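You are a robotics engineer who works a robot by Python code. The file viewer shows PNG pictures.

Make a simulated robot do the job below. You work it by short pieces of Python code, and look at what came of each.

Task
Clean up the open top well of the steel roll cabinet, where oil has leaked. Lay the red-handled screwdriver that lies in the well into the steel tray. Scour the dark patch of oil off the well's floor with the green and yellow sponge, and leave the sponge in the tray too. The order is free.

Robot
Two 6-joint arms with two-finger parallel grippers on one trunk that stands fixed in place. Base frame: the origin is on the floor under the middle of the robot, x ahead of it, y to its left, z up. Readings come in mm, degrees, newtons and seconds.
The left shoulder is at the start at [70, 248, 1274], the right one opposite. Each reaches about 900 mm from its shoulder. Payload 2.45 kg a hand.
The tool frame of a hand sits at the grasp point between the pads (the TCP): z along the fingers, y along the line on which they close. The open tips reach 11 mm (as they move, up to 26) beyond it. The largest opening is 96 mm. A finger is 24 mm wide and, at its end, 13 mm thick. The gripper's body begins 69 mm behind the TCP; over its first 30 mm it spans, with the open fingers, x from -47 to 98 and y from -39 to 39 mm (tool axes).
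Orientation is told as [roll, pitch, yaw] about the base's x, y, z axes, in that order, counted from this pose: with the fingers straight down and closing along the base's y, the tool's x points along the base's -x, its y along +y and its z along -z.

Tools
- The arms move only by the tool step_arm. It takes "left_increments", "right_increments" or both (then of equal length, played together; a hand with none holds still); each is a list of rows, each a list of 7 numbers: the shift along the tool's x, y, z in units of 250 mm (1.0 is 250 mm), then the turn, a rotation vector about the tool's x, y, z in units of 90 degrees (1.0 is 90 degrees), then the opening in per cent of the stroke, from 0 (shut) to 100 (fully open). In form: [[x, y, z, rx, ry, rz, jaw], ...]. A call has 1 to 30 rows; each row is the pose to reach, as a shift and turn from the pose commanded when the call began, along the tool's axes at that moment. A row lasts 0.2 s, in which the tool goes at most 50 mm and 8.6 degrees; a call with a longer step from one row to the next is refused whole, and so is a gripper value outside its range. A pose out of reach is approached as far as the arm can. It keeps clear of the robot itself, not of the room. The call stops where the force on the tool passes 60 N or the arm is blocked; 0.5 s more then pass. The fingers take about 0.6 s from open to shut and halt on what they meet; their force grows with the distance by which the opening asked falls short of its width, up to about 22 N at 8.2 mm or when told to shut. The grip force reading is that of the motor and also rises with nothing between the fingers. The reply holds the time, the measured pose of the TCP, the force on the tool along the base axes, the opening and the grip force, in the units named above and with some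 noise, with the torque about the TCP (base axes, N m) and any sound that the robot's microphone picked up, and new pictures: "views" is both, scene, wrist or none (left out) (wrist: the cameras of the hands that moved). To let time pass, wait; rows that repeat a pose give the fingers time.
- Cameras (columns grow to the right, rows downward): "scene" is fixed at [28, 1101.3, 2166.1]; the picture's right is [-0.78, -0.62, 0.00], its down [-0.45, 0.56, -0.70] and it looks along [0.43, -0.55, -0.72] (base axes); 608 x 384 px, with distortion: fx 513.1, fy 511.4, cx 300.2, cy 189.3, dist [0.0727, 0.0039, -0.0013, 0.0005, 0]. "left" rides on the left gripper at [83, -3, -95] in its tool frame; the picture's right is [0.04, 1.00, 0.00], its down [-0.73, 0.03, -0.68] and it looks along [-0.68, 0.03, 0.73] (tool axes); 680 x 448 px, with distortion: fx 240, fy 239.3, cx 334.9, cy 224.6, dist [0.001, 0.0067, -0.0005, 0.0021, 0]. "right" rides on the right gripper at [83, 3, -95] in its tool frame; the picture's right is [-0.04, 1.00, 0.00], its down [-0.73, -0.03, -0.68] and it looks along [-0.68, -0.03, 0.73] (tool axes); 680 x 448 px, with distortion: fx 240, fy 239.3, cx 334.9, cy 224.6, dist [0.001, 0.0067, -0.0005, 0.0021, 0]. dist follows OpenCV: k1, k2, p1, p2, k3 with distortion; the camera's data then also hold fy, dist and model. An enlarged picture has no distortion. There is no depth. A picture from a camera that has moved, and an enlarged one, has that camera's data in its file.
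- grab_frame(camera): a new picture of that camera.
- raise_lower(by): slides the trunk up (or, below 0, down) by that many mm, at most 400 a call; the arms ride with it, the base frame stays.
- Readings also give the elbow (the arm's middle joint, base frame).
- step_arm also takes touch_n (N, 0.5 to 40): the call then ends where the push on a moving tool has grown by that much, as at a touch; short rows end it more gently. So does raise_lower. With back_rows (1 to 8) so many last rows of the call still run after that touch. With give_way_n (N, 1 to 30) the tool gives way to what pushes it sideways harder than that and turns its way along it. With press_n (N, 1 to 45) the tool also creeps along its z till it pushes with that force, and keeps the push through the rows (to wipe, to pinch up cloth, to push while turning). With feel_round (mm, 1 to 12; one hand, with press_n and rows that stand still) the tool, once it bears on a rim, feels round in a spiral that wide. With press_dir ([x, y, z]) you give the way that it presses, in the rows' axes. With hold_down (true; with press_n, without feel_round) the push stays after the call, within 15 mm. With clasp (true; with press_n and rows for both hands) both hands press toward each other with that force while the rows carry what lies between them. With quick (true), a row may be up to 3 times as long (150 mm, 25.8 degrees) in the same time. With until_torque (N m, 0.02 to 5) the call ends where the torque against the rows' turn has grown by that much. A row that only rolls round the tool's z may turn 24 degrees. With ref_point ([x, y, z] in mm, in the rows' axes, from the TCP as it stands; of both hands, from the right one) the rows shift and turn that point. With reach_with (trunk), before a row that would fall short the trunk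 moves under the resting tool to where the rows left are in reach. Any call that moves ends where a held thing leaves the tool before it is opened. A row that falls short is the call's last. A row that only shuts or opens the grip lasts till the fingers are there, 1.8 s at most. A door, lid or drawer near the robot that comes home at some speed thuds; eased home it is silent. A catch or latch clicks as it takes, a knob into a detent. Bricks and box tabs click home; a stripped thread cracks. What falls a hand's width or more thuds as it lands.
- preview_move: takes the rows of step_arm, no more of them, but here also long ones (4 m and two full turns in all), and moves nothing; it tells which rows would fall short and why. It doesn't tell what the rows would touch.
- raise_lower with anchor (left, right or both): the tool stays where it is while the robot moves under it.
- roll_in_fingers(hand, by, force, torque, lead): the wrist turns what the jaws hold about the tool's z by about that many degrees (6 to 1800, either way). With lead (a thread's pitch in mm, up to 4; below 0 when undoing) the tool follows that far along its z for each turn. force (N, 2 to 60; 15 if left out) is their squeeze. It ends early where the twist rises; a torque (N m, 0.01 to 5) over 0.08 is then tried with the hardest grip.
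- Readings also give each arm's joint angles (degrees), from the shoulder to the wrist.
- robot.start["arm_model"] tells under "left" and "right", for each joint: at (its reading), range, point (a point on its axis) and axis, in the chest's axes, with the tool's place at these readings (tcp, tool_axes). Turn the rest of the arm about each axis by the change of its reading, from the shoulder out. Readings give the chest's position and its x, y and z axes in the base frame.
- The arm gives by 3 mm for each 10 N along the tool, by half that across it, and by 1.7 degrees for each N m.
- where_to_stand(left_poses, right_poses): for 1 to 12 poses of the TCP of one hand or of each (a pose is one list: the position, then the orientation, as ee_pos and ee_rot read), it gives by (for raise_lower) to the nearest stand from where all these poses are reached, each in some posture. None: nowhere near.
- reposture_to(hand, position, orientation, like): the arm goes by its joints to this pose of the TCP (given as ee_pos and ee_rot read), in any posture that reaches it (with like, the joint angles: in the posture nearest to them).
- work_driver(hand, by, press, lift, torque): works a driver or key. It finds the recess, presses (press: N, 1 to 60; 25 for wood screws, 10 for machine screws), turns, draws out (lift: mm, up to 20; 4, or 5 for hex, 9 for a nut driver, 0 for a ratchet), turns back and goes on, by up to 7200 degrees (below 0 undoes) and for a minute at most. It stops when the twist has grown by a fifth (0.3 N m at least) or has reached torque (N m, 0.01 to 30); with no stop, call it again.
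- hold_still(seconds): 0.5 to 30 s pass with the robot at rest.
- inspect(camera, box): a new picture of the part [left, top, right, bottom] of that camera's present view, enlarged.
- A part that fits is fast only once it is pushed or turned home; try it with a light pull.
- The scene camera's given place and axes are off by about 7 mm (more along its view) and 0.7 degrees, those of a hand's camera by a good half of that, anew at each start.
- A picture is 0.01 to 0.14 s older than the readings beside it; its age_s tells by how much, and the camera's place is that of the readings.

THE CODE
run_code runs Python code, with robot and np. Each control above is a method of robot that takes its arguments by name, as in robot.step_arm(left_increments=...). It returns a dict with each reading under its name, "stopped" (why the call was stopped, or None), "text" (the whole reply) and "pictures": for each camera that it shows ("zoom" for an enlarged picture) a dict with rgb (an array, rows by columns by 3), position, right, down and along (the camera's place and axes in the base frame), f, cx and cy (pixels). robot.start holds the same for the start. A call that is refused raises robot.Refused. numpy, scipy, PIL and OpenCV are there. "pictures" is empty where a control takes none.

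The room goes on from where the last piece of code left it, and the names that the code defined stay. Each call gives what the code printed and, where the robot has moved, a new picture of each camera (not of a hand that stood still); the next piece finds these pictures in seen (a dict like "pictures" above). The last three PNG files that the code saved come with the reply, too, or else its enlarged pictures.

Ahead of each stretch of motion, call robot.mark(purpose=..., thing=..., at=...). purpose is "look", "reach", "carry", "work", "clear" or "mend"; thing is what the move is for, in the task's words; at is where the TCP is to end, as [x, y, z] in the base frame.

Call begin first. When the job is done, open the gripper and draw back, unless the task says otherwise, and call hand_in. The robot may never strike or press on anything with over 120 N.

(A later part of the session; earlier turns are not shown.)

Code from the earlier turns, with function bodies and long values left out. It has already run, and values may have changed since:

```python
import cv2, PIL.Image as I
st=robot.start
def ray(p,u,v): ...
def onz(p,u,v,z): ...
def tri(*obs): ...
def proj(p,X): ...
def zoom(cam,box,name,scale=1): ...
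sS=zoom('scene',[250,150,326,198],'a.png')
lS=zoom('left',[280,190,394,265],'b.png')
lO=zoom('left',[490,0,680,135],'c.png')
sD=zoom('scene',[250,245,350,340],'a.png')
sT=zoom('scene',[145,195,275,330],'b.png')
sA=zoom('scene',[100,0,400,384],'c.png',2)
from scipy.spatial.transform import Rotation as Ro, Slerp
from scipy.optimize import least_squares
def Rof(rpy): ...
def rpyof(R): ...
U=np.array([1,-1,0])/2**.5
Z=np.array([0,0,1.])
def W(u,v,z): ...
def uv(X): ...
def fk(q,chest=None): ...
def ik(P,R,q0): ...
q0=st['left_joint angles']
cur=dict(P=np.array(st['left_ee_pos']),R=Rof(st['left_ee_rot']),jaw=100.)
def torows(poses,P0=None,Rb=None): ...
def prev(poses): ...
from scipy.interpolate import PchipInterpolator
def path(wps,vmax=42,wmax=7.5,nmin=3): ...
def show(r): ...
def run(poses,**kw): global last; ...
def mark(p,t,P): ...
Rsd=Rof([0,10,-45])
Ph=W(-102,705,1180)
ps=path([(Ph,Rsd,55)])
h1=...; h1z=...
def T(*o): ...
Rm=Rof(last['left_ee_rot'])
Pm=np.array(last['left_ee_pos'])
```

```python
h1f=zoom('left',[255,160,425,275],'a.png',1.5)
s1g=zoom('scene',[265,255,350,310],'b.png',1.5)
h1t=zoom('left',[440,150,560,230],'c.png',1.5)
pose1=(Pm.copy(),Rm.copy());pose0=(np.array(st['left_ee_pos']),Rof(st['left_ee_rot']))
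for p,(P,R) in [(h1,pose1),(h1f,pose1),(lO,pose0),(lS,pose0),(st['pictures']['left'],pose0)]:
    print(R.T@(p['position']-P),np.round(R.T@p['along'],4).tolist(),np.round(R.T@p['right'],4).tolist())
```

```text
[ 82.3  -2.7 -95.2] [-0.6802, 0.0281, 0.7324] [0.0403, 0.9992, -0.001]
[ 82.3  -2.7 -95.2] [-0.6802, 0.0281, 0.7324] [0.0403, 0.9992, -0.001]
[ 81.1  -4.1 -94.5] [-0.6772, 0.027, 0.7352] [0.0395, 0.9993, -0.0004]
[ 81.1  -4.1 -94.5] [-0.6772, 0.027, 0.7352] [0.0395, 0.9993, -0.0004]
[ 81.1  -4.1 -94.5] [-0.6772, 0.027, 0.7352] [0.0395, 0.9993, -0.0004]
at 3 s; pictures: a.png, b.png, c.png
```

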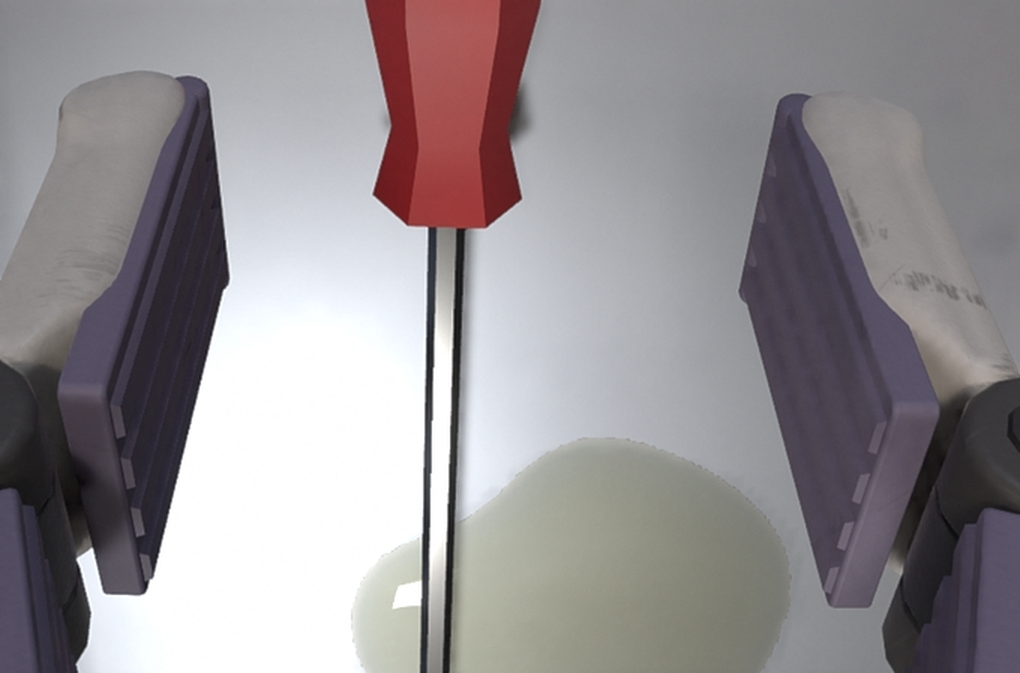

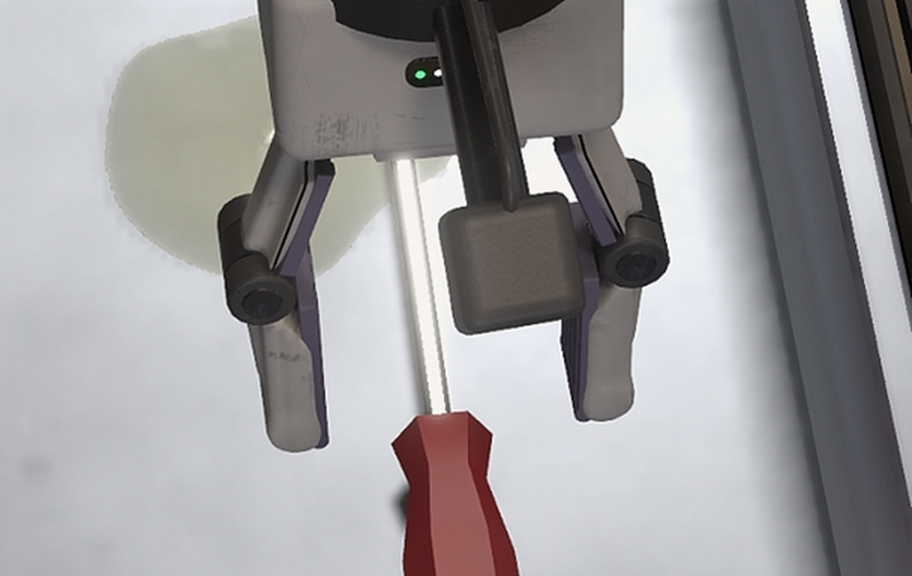

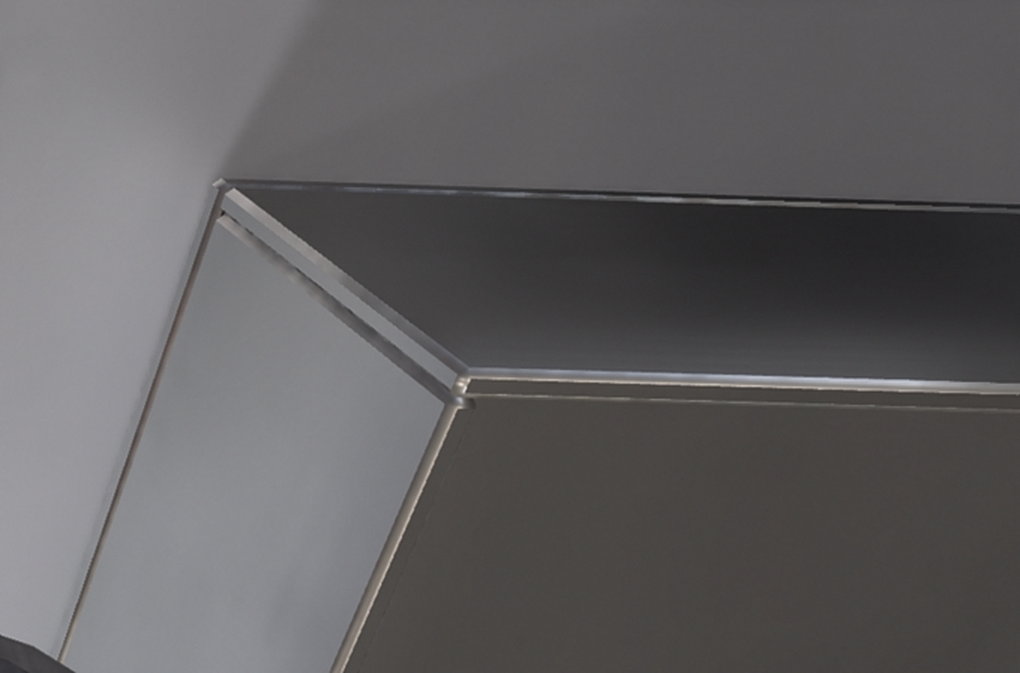

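```python
def corr(p,c):
    B=np.array([p['right'],p['down'],p['along']],float).T
    B2=B@Ro.from_rotvec(np.radians(c[3:])).as_matrix()
    q=dict(p);q['position']=p['position']+B@c[:3];q['right'],q['down'],q['along']=B2.T;return q
oilA=[(428,475),(450,432),(500,402),(530,377),(570,367),(620,383),(655,415),(664,455),(648,497),(615,524),(535,535),(490,527),(445,508)]
oilB=[(180,330),(200,378),(245,408),(320,385),(400,335),(460,250),(494,160),(480,142),(400,140),(350,120),(280,143),(225,190),(190,265)]
oilC=[(199,95),(207,63),(235,52),(275,44),(315,52),(333,70),(338,88),(329,110),(300,130),(285,146),(262,150),(225,139),(205,120)]
def res(x,out=False):
    cS,cH,n0,n1=x[:6],x[6:12],x[12:18],x[18:24];f,th,sh,tx,tz=x[24:29]
    S=lambda p:corr(p,cS);H0=lambda p:corr(p,cH+n0);H1=lambda p:corr(p,cH+n1)
    r=list(cS/np.array([4,4,7,.4,.4,.4]))+list(cH/np.array([2.3,2.3,3.5,.25,.25,.25]))+list(n0/np.array([.6]*3+[.12]*3))+list(n1/np.array([.6]*3+[.12]*3))
    o={}
    def pt(name,obs,z=None,s=1.):
        X,_=tri(*obs)
        if z is not None: X=np.mean([onz(*ob,z) for ob in obs],0)
        for ob in obs:
            a,d=ray(*ob);e=(X-a)-d*((X-a)@d);r.extend(e/s)
        o[name]=uv(X)
    for i,(a,b) in enumerate([((397,268),(354,130)),((219,289),(531,263)),((189,118),(287,435)),((354,96),(113,322))]):
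        pt('sp%d'%i,[(S(sS),*a),(H0(lS),*b)],f+sh,1.5)
    pt('spb',[(S(sS),392,319),(H0(lS),353,66)],f+1,2)
    pt('tip',[(H1(h1z),469/1.5,527/1.5),(S(sD),306,49),(H0(lO),221,263)])
    pt('tt',[(H1(h1t),460/1.5,390/1.5),(S(sD),118,225)],f+th)
    pt('tb',[(H1(h1t),220/1.5,181/1.5),(S(sD),124,270)],f)
    pt('tf',[(H1(h1),562,384),(S(sT),185,56)],f+th,2.5)
    pt('nL',[(H1(h1f),373/1.5,194/1.5),(S(s1g),493/1.5,437/1.5)],f+12)
    pt('nR',[(H1(h1f),522/1.5,198/1.5),(S(s1g),391/1.5,443/1.5)],f+12)
    P,R=pose1
    for y,a,b in [(-26.8,(204,79),(580,420)),(26.8,(781,96),(328,445))]:
        X=P+R@np.array([tx,y,tz])
        for ob in [(H1(h1f),a[0]/1.5,a[1]/1.5),(S(s1g),b[0]/1.5,b[1]/1.5)]:
            c,d=ray(*ob);r.extend(((X-c)-d*((X-c)@d))/.8)
    r+= [(tx-11)/1.,(tz-23)/1.5]
    ex=[]
    for a in (uv([onz(H1(h1z),x_/1.5,y_/1.5,f) for x_,y_ in oilA]),uv([onz(H0(lO),*p,f) for p in oilB]),uv([onz(S(sD),*p,f) for p in oilC])):
        ex.append(np.r_[a.min(0)[:2],a.max(0)[:2]])
    ex=np.array(ex);r.extend(((ex-ex.mean(0))/1.5).ravel());o['oil']=ex
    return o if out else np.array(r)
x0=np.r_[np.zeros(24),1062,50,30,11,23]
s=least_squares(res,x0,diff_step=None,x_scale=1.)
print(np.round(s.x,2).tolist(),s.cost,np.sqrt(np.diag(np.linalg.inv(s.jac.T@s.jac)))[24:])
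for k,v in res(s.x,True).items():print(k,v)
cS,cH=s.x[:6],s.x[6:12];F=s.x[24]
hh=corr(h1,cH+s.x[18:24])
print('handle',uv(onz(hh,332,81,F+13)),uv(onz(hh,329,194,F+11)),'sides',uv(onz(hh,314,112,F+13)),uv(onz(hh,350,112,F+13)))
```

```text
[2.02, -1.6, 2.64, 0.34, 0.09, -0.27, -1.28, -0.59, 3.28, -0.02, -0.09, 0.24, 0.06, 0.08, -0.0, -0.0, 0.0, 0.05, -0.14, -0.12, 0.1, -0.0, -0.02, 0.01, 1069.33, 47.29, 29.63, 11.02, 22.48] 6.834656891552235 [2.4 2.  2.3 0.9 1.4]
sp0 [ 309.7  674.9 1099. ]
sp1 [ 306.   739.7 1099. ]
sp2 [ 399.7  745.6 1099. ]
sp3 [ 402.8  680.6 1099. ]
spb [ 311.5  676.8 1070.3]
tip [  57.2  700.  1077.4]
tt [ -86.3  826.9 1116.6]
tb [ -88.3  825.8 1069.3]
tf [ 208.9 1043.7 1116.6]
nL [ -68.   688.  1081.3]
nR [ -67.5  711.9 1081.3]
oil [[-13.2 683.9  69.7 771.8]
 [-12.3 682.3  69.1 771. ]
 [-11.8 682.4  69.4 771.6]]
handle [-157.6  699.6 1082.3] [ -66.5  699.7 1080.3] sides [-136.7  686.4 1082.3] [-137.6  714.1 1082.3]
at 3 s; pictures: none, as the robot has not moved
```

```python
Pg=W(-108,700.5,1099.5)
mark('reach','red-handled screwdriver',Pg)
ps=path([(Pg,Rsd,48)],vmax=22)
r=run(ps)
if not r['stopped'] and abs(r['left_force'][2])<3:
    r=run([(Pg,Rsd,0)])
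    g1=zoom('left',[255,130,425,330],'a.png',1.5)
    g2=zoom('scene',[250,255,370,345],'b.png',1.5)
```

```text
stopped None t 5.0 uvz [-107.7  700.8 1100.5] rot [-0.3, 10.1, -45.4] F [-0.6, -0.3, -0.2] T [0.02, 0.05, 0.01] w 47.7 g 0.0 q [161.0, 63.0, 0.0, 103.5, -73.4, -74.0, -30.1] chest [4.8, 2.7, 1274.0]
stopped None t 5.8 uvz [-107.5  700.6 1100.5] rot [0.0, 10.0, -45.3] F [-0.5, 0.9, 0.1] T [0.02, 0.0, -0.03] w 26.8 g 21.7 q [161.3, 63.3, 0.0, 103.9, -73.9, -74.1, -29.7] chest [5.0, 2.7, 1274.0]
at 6 s; pictures: scene, left, a.png, b.png
```

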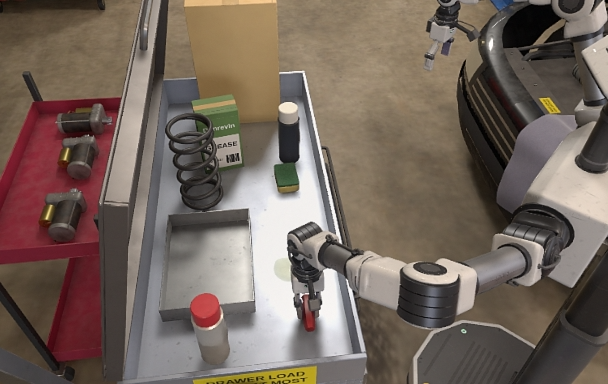

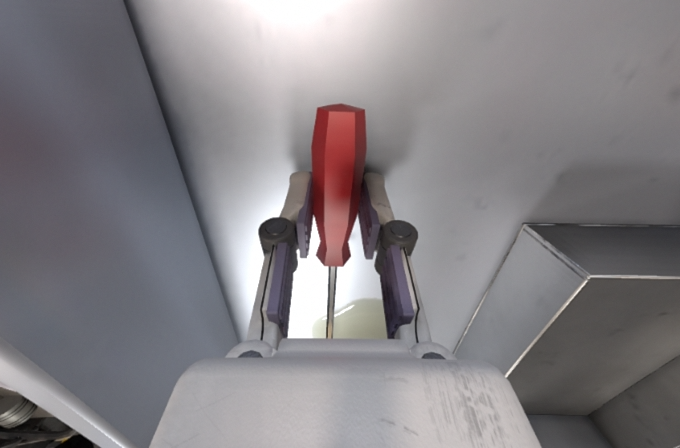

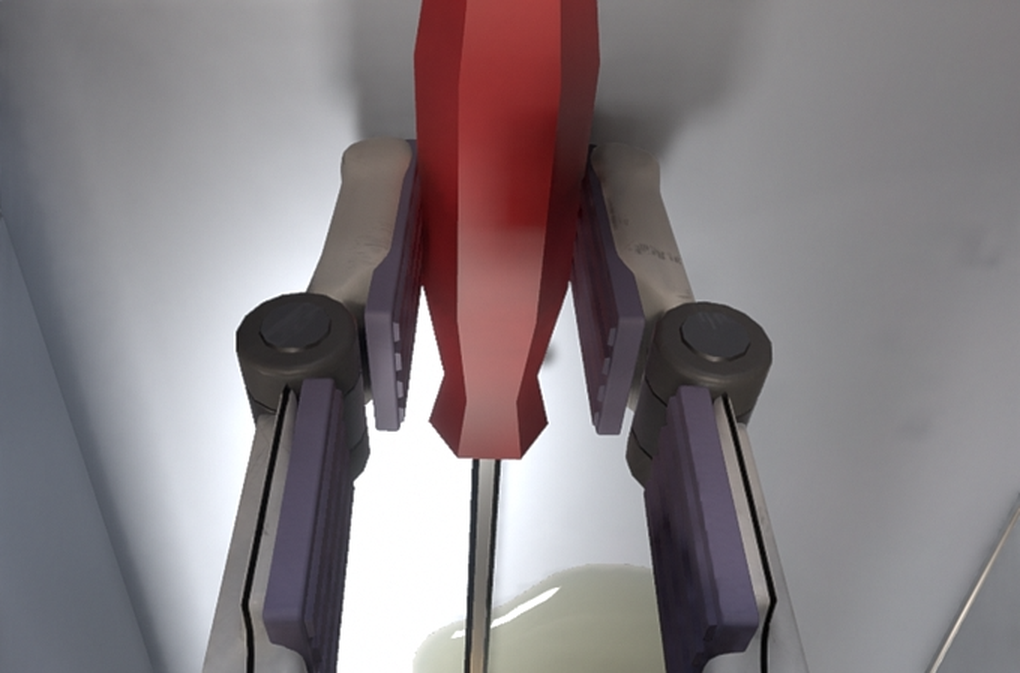

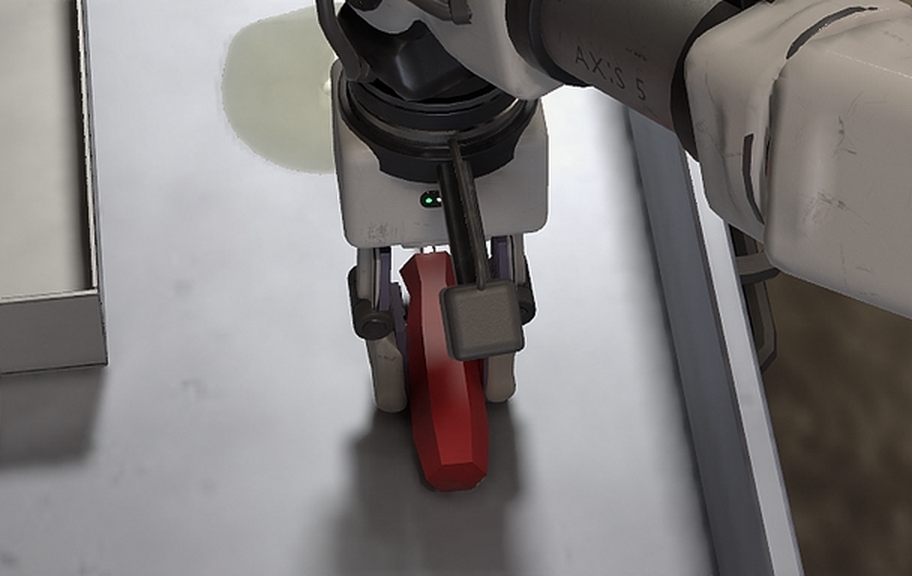

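```python
g0=seen['left']
Pp=W(3,874,1102)
ps=path([(W(-100,705,1150),Rsd,0),(W(-50,780,1172),Rsd,0),(W(3,874,1160),Rsd,0)],vmax=30)
t=prev(ps+[(Pp,Rsd,0)]);print(len(ps),t)
if 'every row' in t:
    mark('carry','red-handled screwdriver',Pp)
    r=run(ps)
    g2=zoom('scene',[150,190,330,330],'b.png',1.5)
```

```text
12 every row is in reach
time_s: 8.5
left_ee_pos: [622.4, 615.7, 1161.2]
left_ee_rot: [0.0, 10.1, -45.4]
left_force: [-0.2, -0.1, 0.1]
left_ft_torque: [0.0, 0.02, -0.02]
left_width: 0.0
left_grip_force: 17.3
left_joint angles: [118.8, 31.9, 0.0, 36.9, -24.5, -81.8, -69.3]
left_elbow: [363.7, 446.9, 1400.2]
right_ee_pos: [563.3, -245.9, 1323.7]
right_ee_rot: [-0.1, 0.0, -0.1]
right_force: [-0.1, -0.3, -0.2]
right_ft_torque: [-0.04, 0.01, 0.03]
right_width: 95.8
right_grip_force: 0.1
right_joint angles: [155.7, 0.0, 0.0, 84.6, 0.0, -70.9, 0.0]
right_elbow: [254.7, -247.9, 1603.3]
left joints allow a turn about the tool's z of: [100.0, -240.0]
trunk travel left (down, up): [-759.0, 81.0]
chest position: [5.7, 2.1, 1274.1]
chest axes: [[1.0, 0.0001, -0.0044], [-0.0001, 1.0, -0.0014], [0.0044, 0.0014, 1.0]]
stopped in row 12 (left hand): the held thing left the tool; the commanded pose is now the measured one
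stopped stopped in row 12 (left hand): the held thing left the tool; the commanded pose is now the measured one t 8.5 uvz [   4.7  875.5 1161.2] rot [0.0, 10.1, -45.4] F [-0.2, -0.1, 0.1] T [0.0, 0.02, -0.02] w 0.0 g 17.3 q [118.8, 31.9, 0.0, 36.9, -24.5, -81.8, -69.3] chest [5.7, 2.1, 1274.1]
at 9 s; pictures: scene, left, b.png
```

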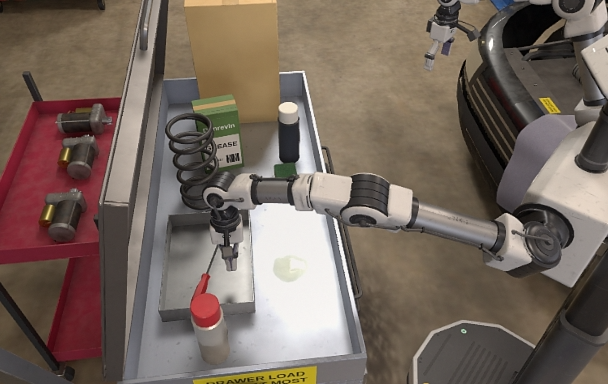

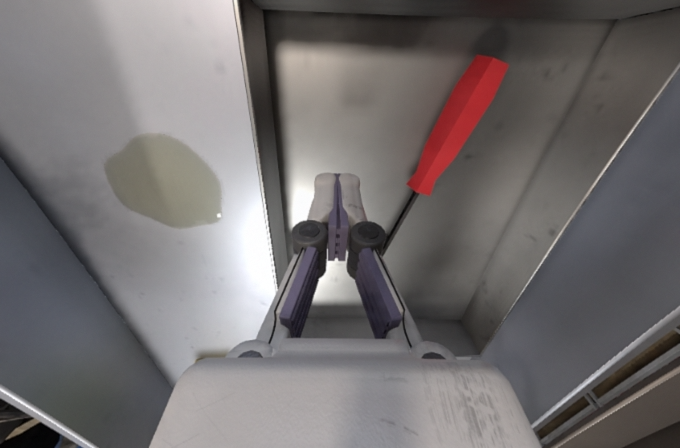

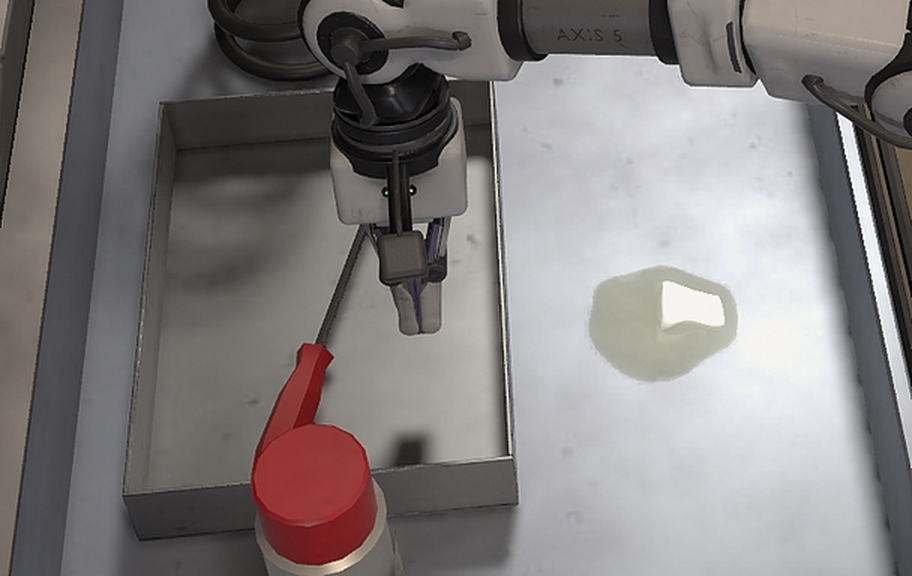

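```python
h2=corr(seen['left'],cH)
print('end',uv(onz(h2,492,60,F+15)),'neck',uv(onz(h2,419,189,F+14)),'shaft',uv(onz(h2,386,246,F+11)))
print('tray floor corners',uv(onz(h2,266,11,F+2)),uv(onz(h2,613,20,F+2)),uv(onz(h2,462,319,F+2)))
print('tray near rim',uv(onz(h2,238,5,F+47)),uv(onz(h2,276,285,F+47)))
print('oil',uv([onz(h2,*p,F) for p in [(105,165),(140,135),(170,136),(200,158),(221,185),(220,220),(180,228),(130,208)]]))
sA2=zoom('scene',[100,0,400,384],'c.png',2)
d=np.abs(cv2.GaussianBlur(sA2['rgb'],(0,0),.7).astype(int)-cv2.GaussianBlur(sA['rgb'],(0,0),.7)).clip(0,80)*3
I.fromarray(d.astype('uint8')).resize((1216,768)).save('b.png')
h2z=zoom('left',[260,0,660,360],'a.png',1.5)
```

```text
end [ -65.7  970.1 1084.3] neck [  22.3  945.  1083.3] shaft [  84.5  927.5 1080.3]
tray floor corners [ -86.7  830.3 1071.3] [ -86.6 1041.8 1071.3] [ 207.7 1045.4 1071.3]
tray near rim [ -81.6  827.4 1116.3] [ 102.6  826.1 1116.3]
oil [[  14.4  684.6 1069.3]
 [ -10.8  723.  1069.3]
 [ -10.8  745.9 1069.3]
 [   5.9  764.4 1069.3]
 [  29.4  776.2 1069.3]
 [  65.8  767.1 1069.3]
 [  76.1  726.1 1069.3]
 [  55.   687.4 1069.3]]
at 9 s; pictures: c.png, b.png, a.png
```

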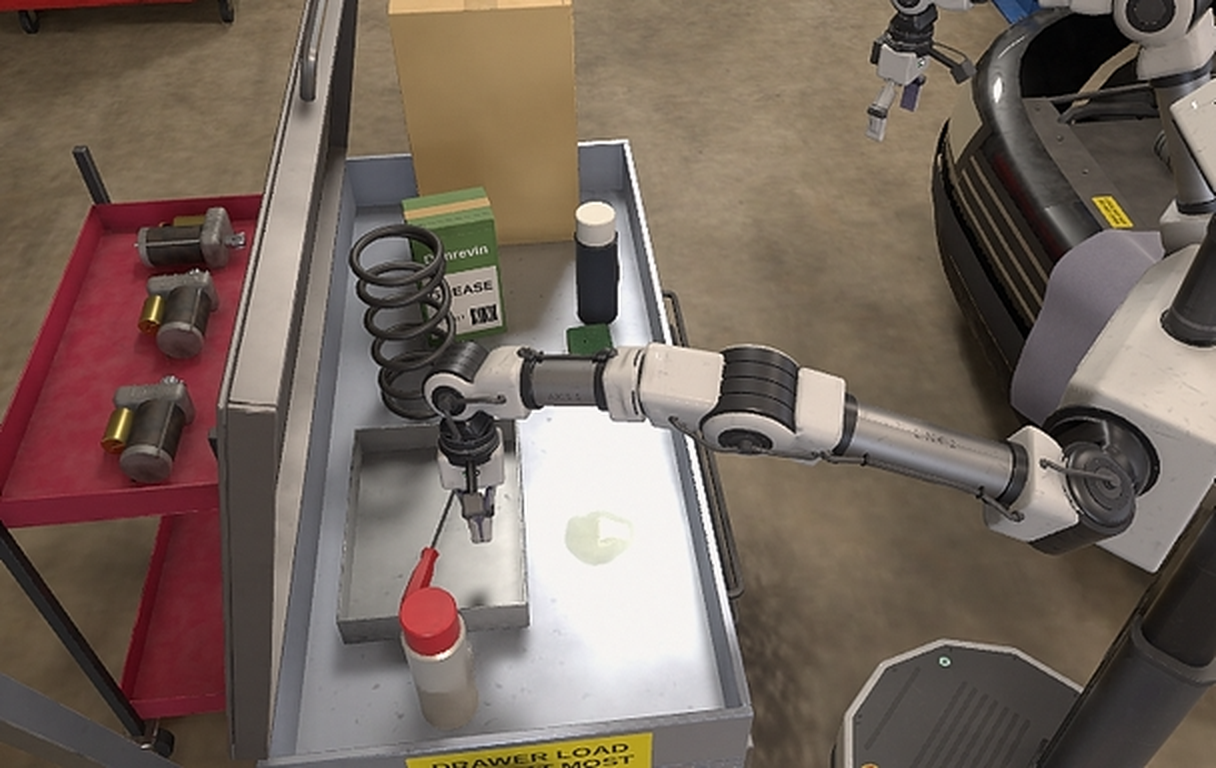

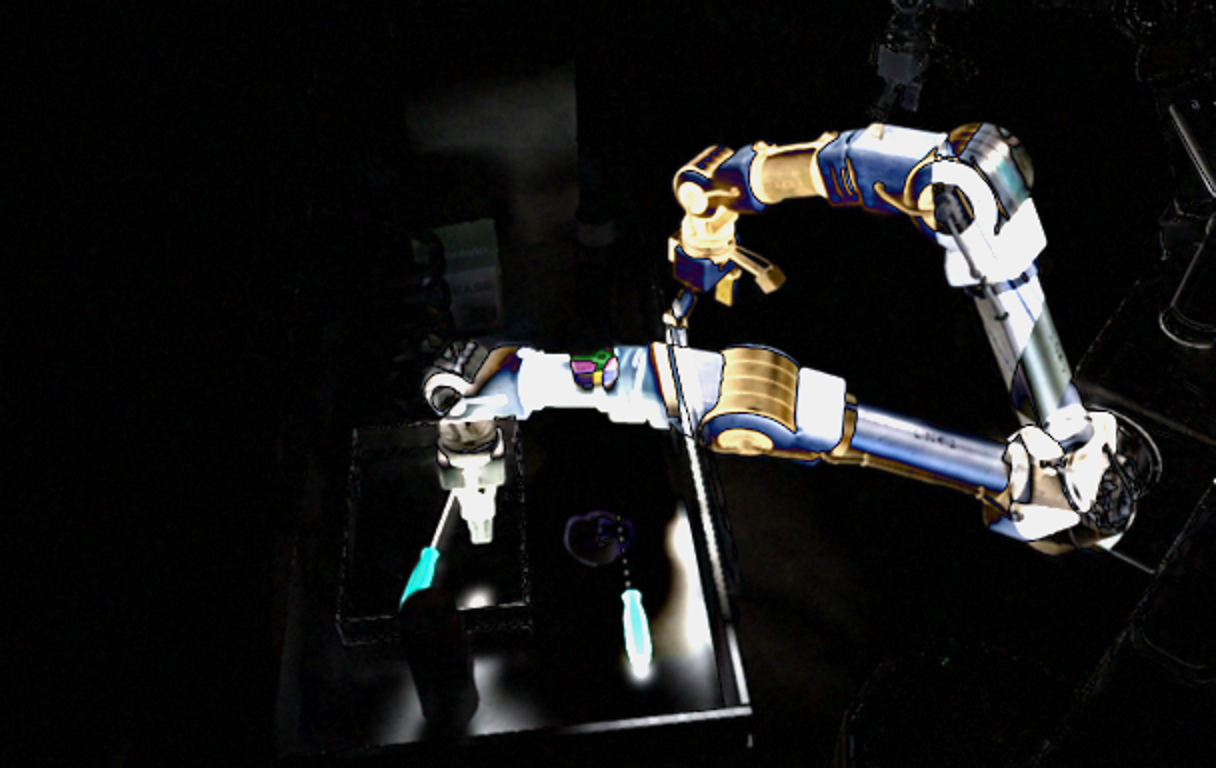

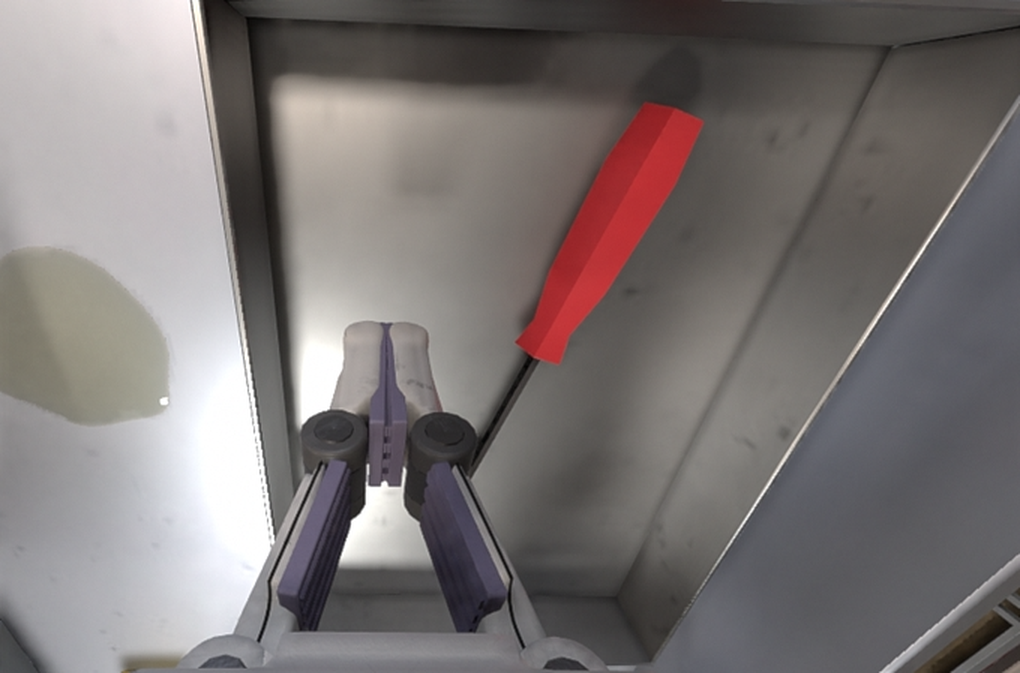

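```python
Rsp=Rof([0,-10,-41.5])
Ps=W(352.5,710,1099.5)
Ph=Ps-Rsp[:,2]*70
ps=path([(W(150,785,1180),Rof([0,0,-43]),60),(Ph,Rsp,92)],vmax=42)
t=prev(ps+[(Ps,Rsp,92)]);print(len(ps),t)
if 'every row' in t:
    mark('reach','green and yellow sponge',Ps)
    r=run(ps)
    h3=zoom('left',[220,130,460,330],'a.png',1.5)
```

```text
11 every row is in reach
stopped None t 12.0 uvz [ 340.3  708.5 1168. ] rot [-0.3, -10.1, -41.4] F [-0.7, -0.3, 0.4] T [0.0, -0.01, -0.02] w 86.7 g 0.1 q [122.1, 3.5, 0.0, 51.1, 6.1, -63.8, -46.9] chest [5.8, 0.6, 1274.0]
at 12 s; pictures: scene, left, a.png
```

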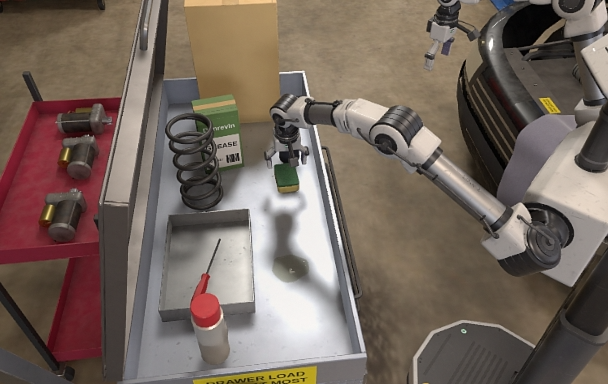

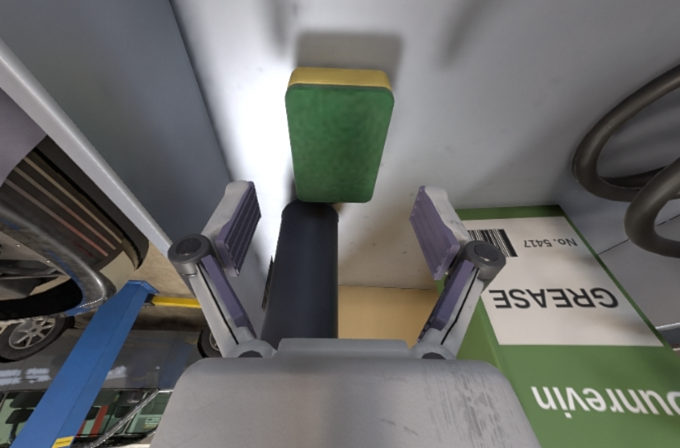

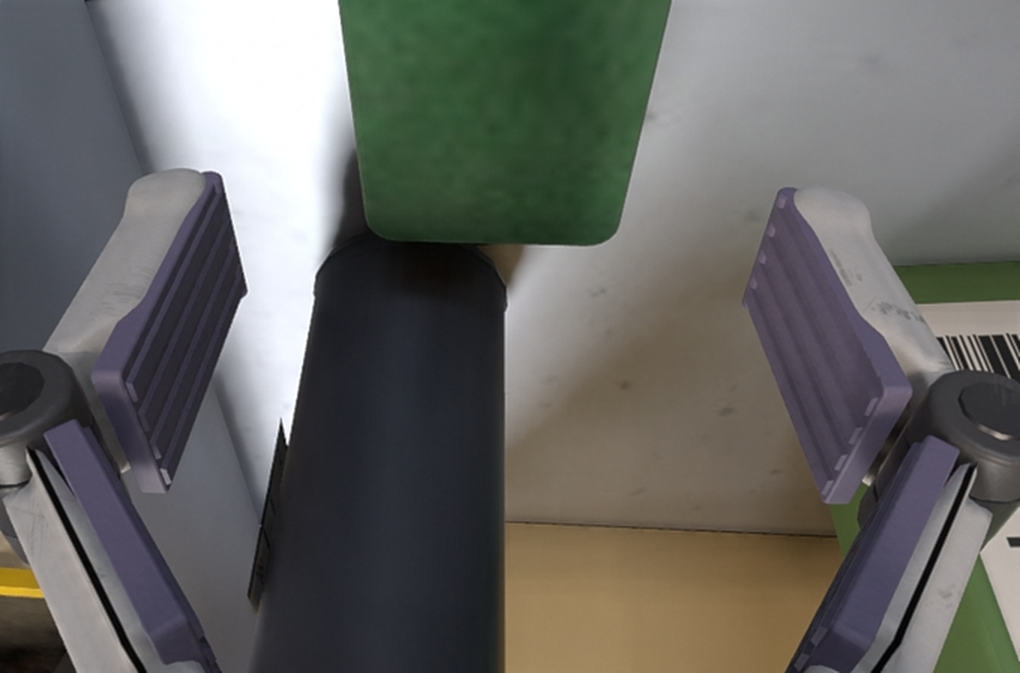

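```python
hh=corr(seen['left'],cH)
c=uv([onz(hh,*p,F+29.5) for p in [(284,85),(396,89),(371,203),(297,201)]]);print(c,c.mean(0))
a=(c[2]+c[3]-c[0]-c[1]);yaw=-45+np.degrees(np.arctan2(a[1],a[0]));print(yaw)
print(T((hh,284,85),(corr(lS,cH),354,130)),T((hh,396,89),(corr(lS,cH),531,263)))
m=c.mean(0)
if abs(m[0]-354.5)<6 and abs(m[1]-710)<6:
    Ps=W(m[0]-2,m[1],1099);Rsp=Rof([0,-10,yaw])
    mark('reach','green and yellow sponge',Ps)
    r=run(path([(Ps,Rsp,86)],vmax=22))
    if not r['stopped'] and abs(r['left_force'][2])<3:
        r=run([(Ps,Rsp,0)])
        g2=zoom('scene',[240,135,340,205],'b.png',1.5)
```

```text
[[ 308.1  673.1 1098.8]
 [ 303.9  736.7 1098.8]
 [ 400.3  743.5 1098.8]
 [ 404.8  677.7 1098.8]] [ 354.3  707.7 1098.8]
-41.5782258424268
(array([ 307.7,  673.4, 1101.7]), array([0.8, 0.8])) (array([ 303.6,  735.6, 1102.2]), array([1.1, 1.1]))
stopped None t 13.5 uvz [ 352.6  706.2 1099.6] rot [-0.1, -10.0, -41.5] F [0.0, 0.0, 0.1] T [0.02, 0.05, 0.03] w 82.9 g 0.1 q [115.9, 2.5, 0.0, 50.8, 7.0, -57.9, -47.2] chest [6.0, 0.6, 1274.0]
stopped None t 15.4 uvz [ 352.1  706.4 1104.6] rot [0.2, -10.4, -41.5] F [0.8, 0.3, 6.8] T [0.04, -0.02, 0.01] w 25.7 g 19.5 q [116.3, 2.5, 0.0, 51.3, 7.0, -57.3, -47.2] chest [4.3, 1.4, 1274.3]
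at 15 s; pictures: scene, left, b.png
```

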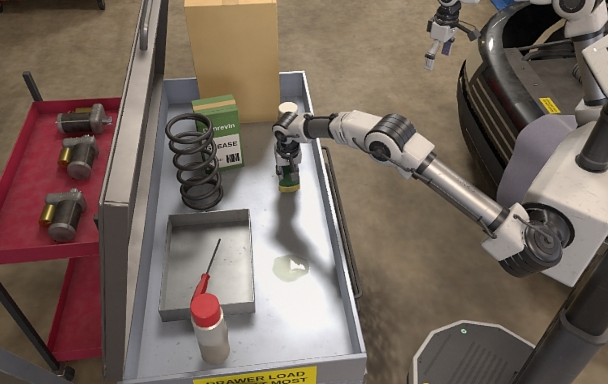

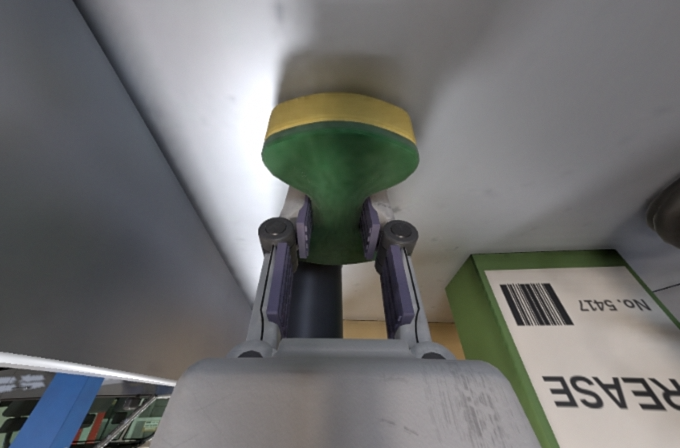

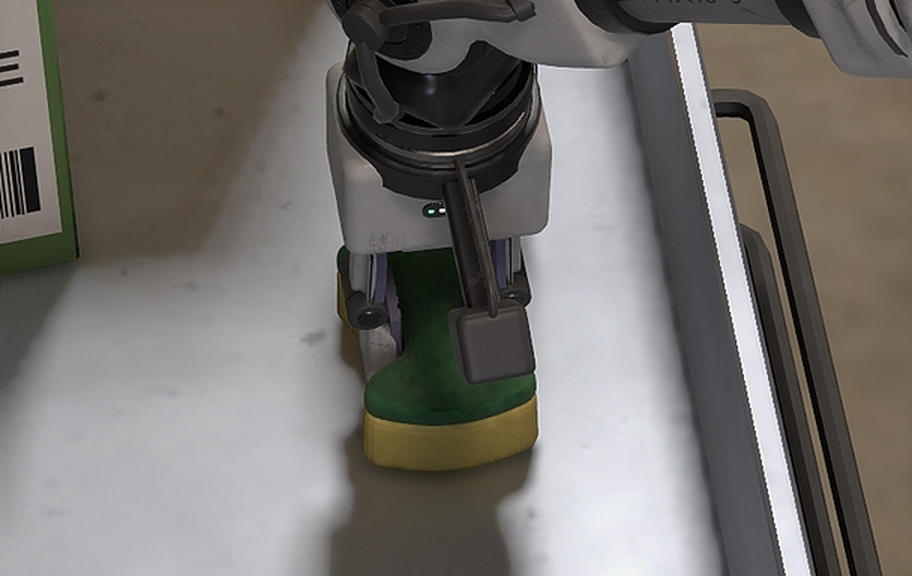

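```python
o0=zoom('scene',[250,235,335,300],'a.png',1.5)
Rw=Rof([0,-10,-45])
Po=W(45,712,1114)
ps=path([(W(335,708,1135),Rsp,0),(W(200,710,1148),Rof([0,-10,-43]),0),(W(70,712,1137),Rw,0),(Po,Rw,0)],vmax=34)
t=prev(ps+[(W(-15,700,1102),Rw,0),(W(-15,770,1102),Rw,0),(W(80,770,1102),Rw,0)]);print(len(ps),t)
if 'every row' in t:
    mark('carry','green and yellow sponge',Po)
    r=run(ps)
    g2=zoom('scene',[240,215,350,300],'b.png',1.5)
```

```text
13 every row is in reach
stopped None t 19.2 uvz [  44.9  707.9 1114.7] rot [0.0, -10.2, -45.1] F [0.4, 0.2, 0.0] T [0.02, 0.0, 0.01] w 24.6 g 18.6 q [148.1, 42.4, 0.0, 98.0, -37.4, -44.5, -44.3] chest [4.1, 1.7, 1274.0]
at 19 s; pictures: scene, left, a.png, b.png
```

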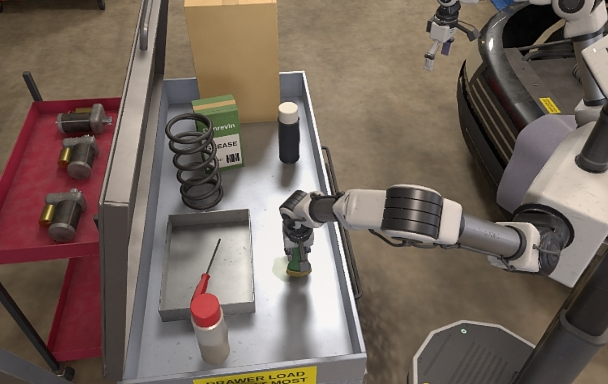

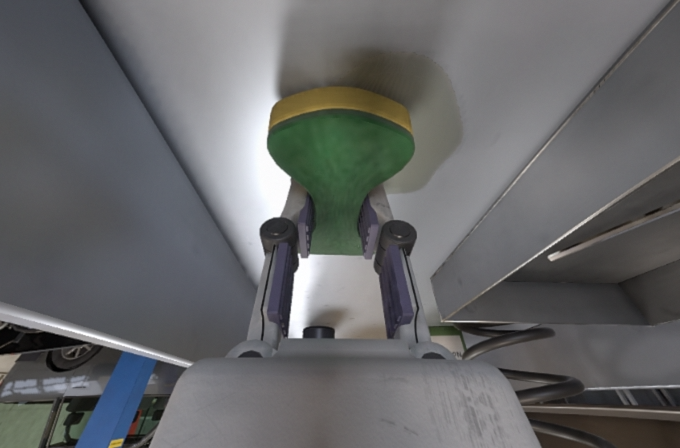

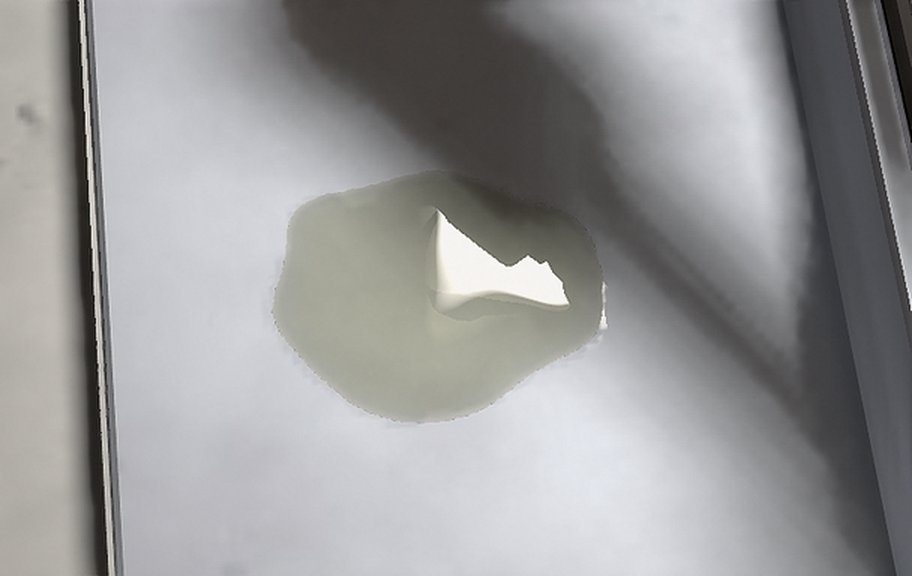

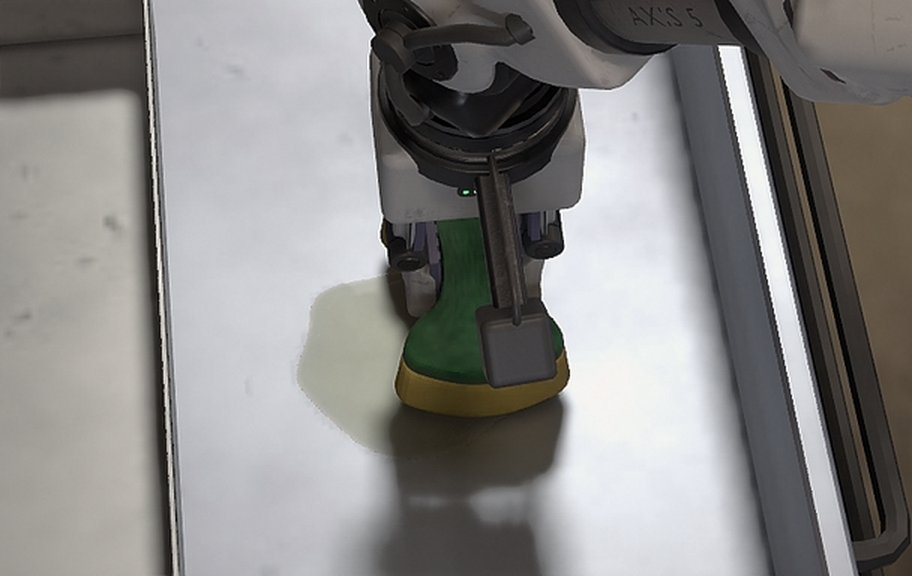

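```python
print(uv([onz(corr(o0,cS),x/1.5,y/1.5,F) for x,y in [(272,310),(292,210),(440,170),(580,215),(605,330),(420,423)]]))
def sync(): cur.update(P=np.array(last['left_ee_pos']),R=Rof(last['left_ee_rot']))
sync()
def scour(pts,n=7):
    z=cur['P'][2]
    ps=[(W(u,v,z),Rw,0) for u,v in pts]
    mark('work','dark patch of oil',ps[-1][0])
    r=robot.step_arm(left_increments=torows(ps),press_n=n,press_dir=[float(x) for x in cur['R'].T@(-Z)])
    global last;last=r;sync();show(r);print(r['text'].split('chest axes')[1].split('\n',1)[1:]);return r
k=np.arange(1,28)
pts=[(45,706),(45,703),(45,700)]+list(zip(35-48*np.sin(2*np.pi*k/7.2),700+62*k/27))
r=scour(pts)
g2=zoom('scene',[240,215,350,300],'b.png',1.5)
```

```text
[[  30.1  778.  1069.3]
 [  65.6  769.5 1069.3]
 [  75.7  724.1 1069.3]
 [  54.5  684.3 1069.3]
 [  12.6  682.  1069.3]
 [ -13.7  738.7 1069.3]]
stopped None t 25.7 uvz [  83.5  763.  1102.6] rot [-0.1, -9.7, -45.3] F [-2.4, 2.1, 6.5] T [0.04, 0.06, 0.03] w 24.6 g 18.3 q [135.8, 34.4, 0.0, 81.5, -20.1, -47.2, -57.9] chest [3.6, 1.3, 1273.8]
[]
at 26 s; pictures: scene, left, b.png
```

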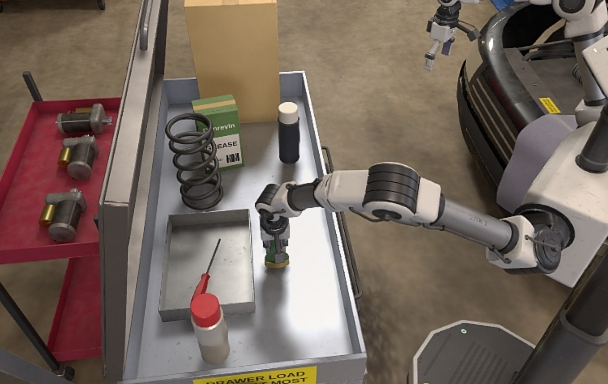

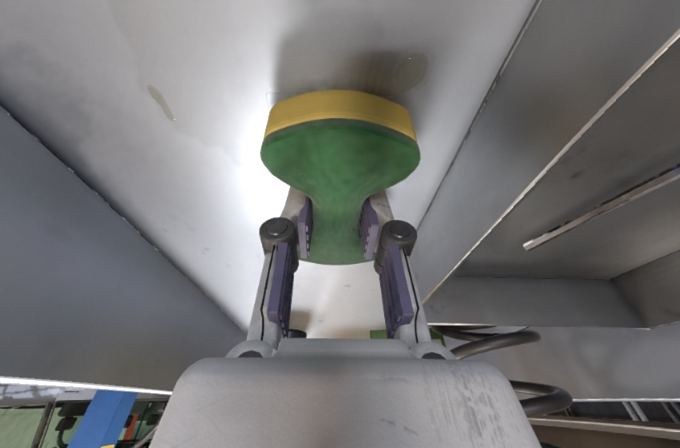

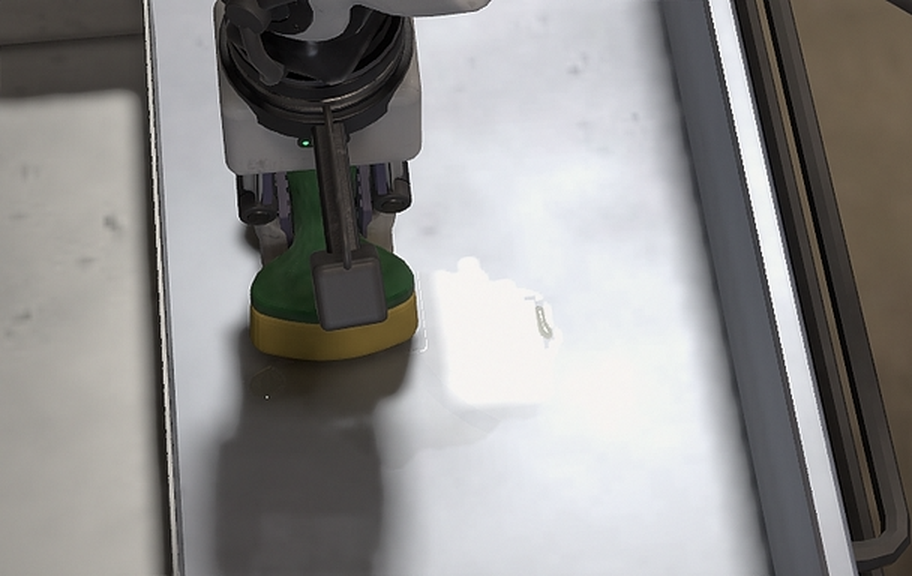

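```python
h4=zoom('left',[90,0,500,260],'a.png',1.5)
hh=corr(seen['left'],cH)
print(uv([onz(hh,*p,F) for p in [(150,87),(174,120),(428,60),(400,50),(360,60),(420,85)]]))
print(uv([onz(corr(g2,cS),x/1.5,y/1.5,F) for x,y in [(468,257),(560,330),(545,402),(480,440),(390,466),(245,385)]]))
def enh(z,name,s=25,g=5):
    a=cv2.GaussianBlur(z['rgb'].astype(np.float32),(0,0),1.0);b=cv2.GaussianBlur(a,(0,0),s)
    I.fromarray(np.clip(128+g*(a-b),0,255).astype('uint8')).resize((int(a.shape[1]*1.5),int(a.shape[0]*1.5))).save(name)
enh(h4,'b.png')
```

```text
[[  38.4  678.4 1069.3]
 [  53.3  681.2 1069.3]
 [  24.1  795.8 1069.3]
 [  21.1  783.8 1069.3]
 [  24.9  768.7 1069.3]
 [  33.3  795.6 1069.3]]
[[  78.2  707.6 1069.3]
 [  39.2  675.9 1069.3]
 [   6.5  685.8 1069.3]
 [  -8.   712.2 1069.3]
 [ -16.   747.  1069.3]
 [  26.6  798.7 1069.3]]
at 26 s; pictures: a.png, b.png
```

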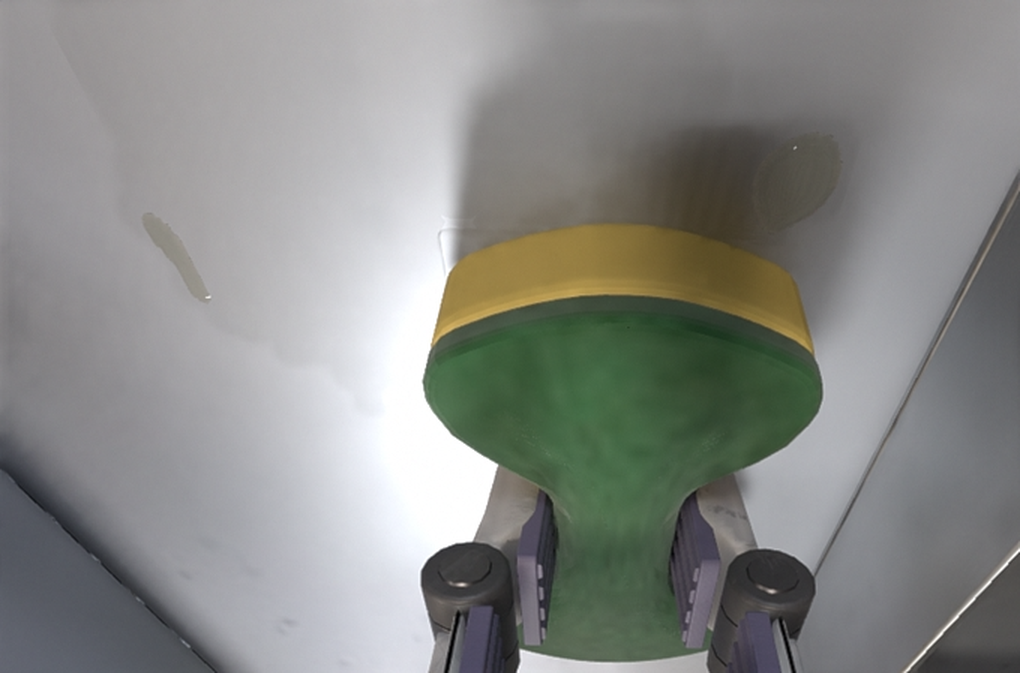

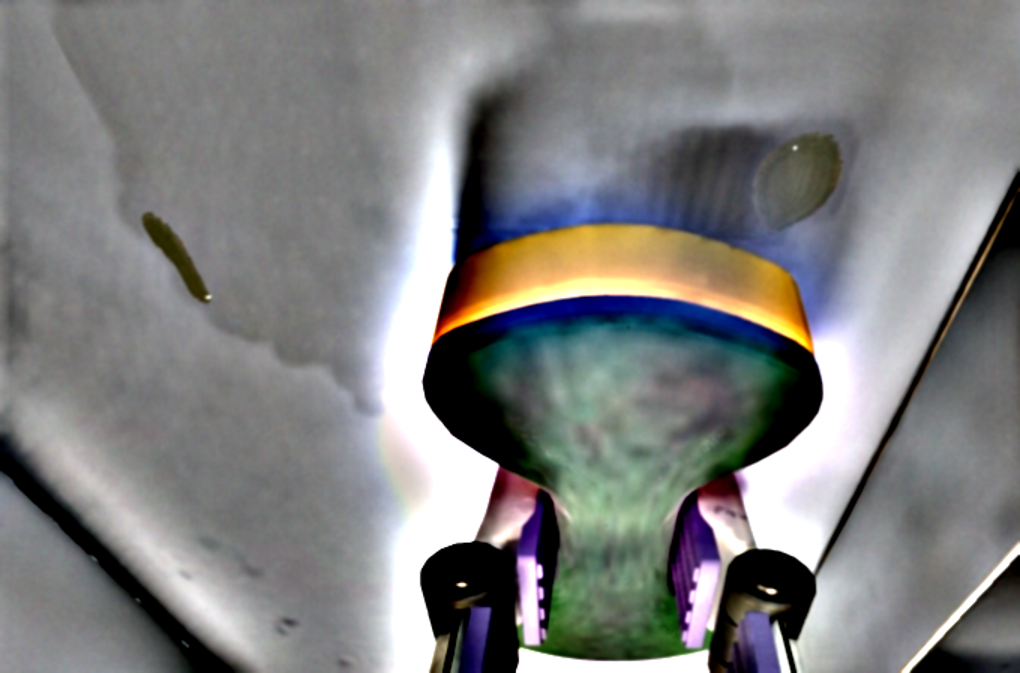

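```python
k=np.arange(1,30)
uu=38+54*np.cos(2*np.pi*k/7.25)
vv=np.interp(k,[0,7,22,29],[786,785,683,680])
uu[-2:]=[85,120]
pts=[(98,783)]+list(zip(uu,vv))
print(prev([(W(u,v,1102),Rw,0) for u,v in pts]))
r=scour(pts,8)
h4=zoom('left',[200,0,610,260],'a.png',1.5);enh(h4,'c.png')
g2=zoom('scene',[240,215,350,300],'b.png',1.5)
```

```text
every row is in reach
Traceback (most recent call last):
  File "code20", line 8, in <module>
    r=scour(pts,8)
  File "code18", line 9, in scour
    r=robot.step_arm(left_increments=torows(ps),press_n=n,press_dir=[float(x) for x in cur['R'].T@(-Z)])
Refused: row 29 steps farther than a row can; nothing moved
at 26 s; pictures: scene
```

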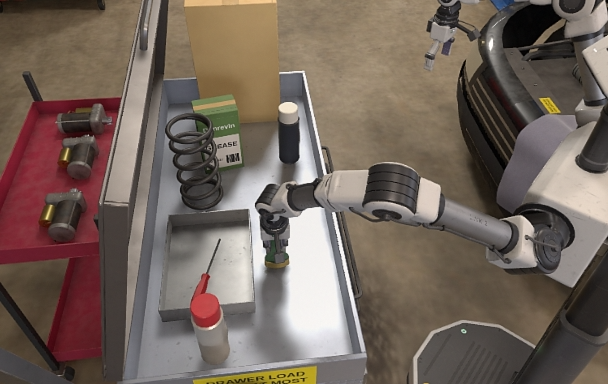

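```python
uu[-2:]=[74,115]
pts=[(98,783)]+list(zip(uu,vv))
print(np.linalg.norm(np.diff(pts,axis=0),axis=1).max())
r=scour(pts,8)
h4=zoom('left',[200,0,610,260],'a.png',1.5);enh(h4,'c.png')
g2=zoom('scene',[240,215,350,300],'b.png',1.5)
```

```text
45.28354426925337
stopped None t 32.2 uvz [ 116.3  678.9 1102.3] rot [0.3, -10.0, -44.7] F [0.7, 1.1, 7.0] T [0.0, -0.08, 0.03] w 24.6 g 19.3 q [141.8, 29.2, 0.0, 99.1, -23.4, -36.2, -46.0] chest [4.5, -0.6, 1274.3]
[]
at 32 s; pictures: scene, left, a.png, c.png, b.png
```

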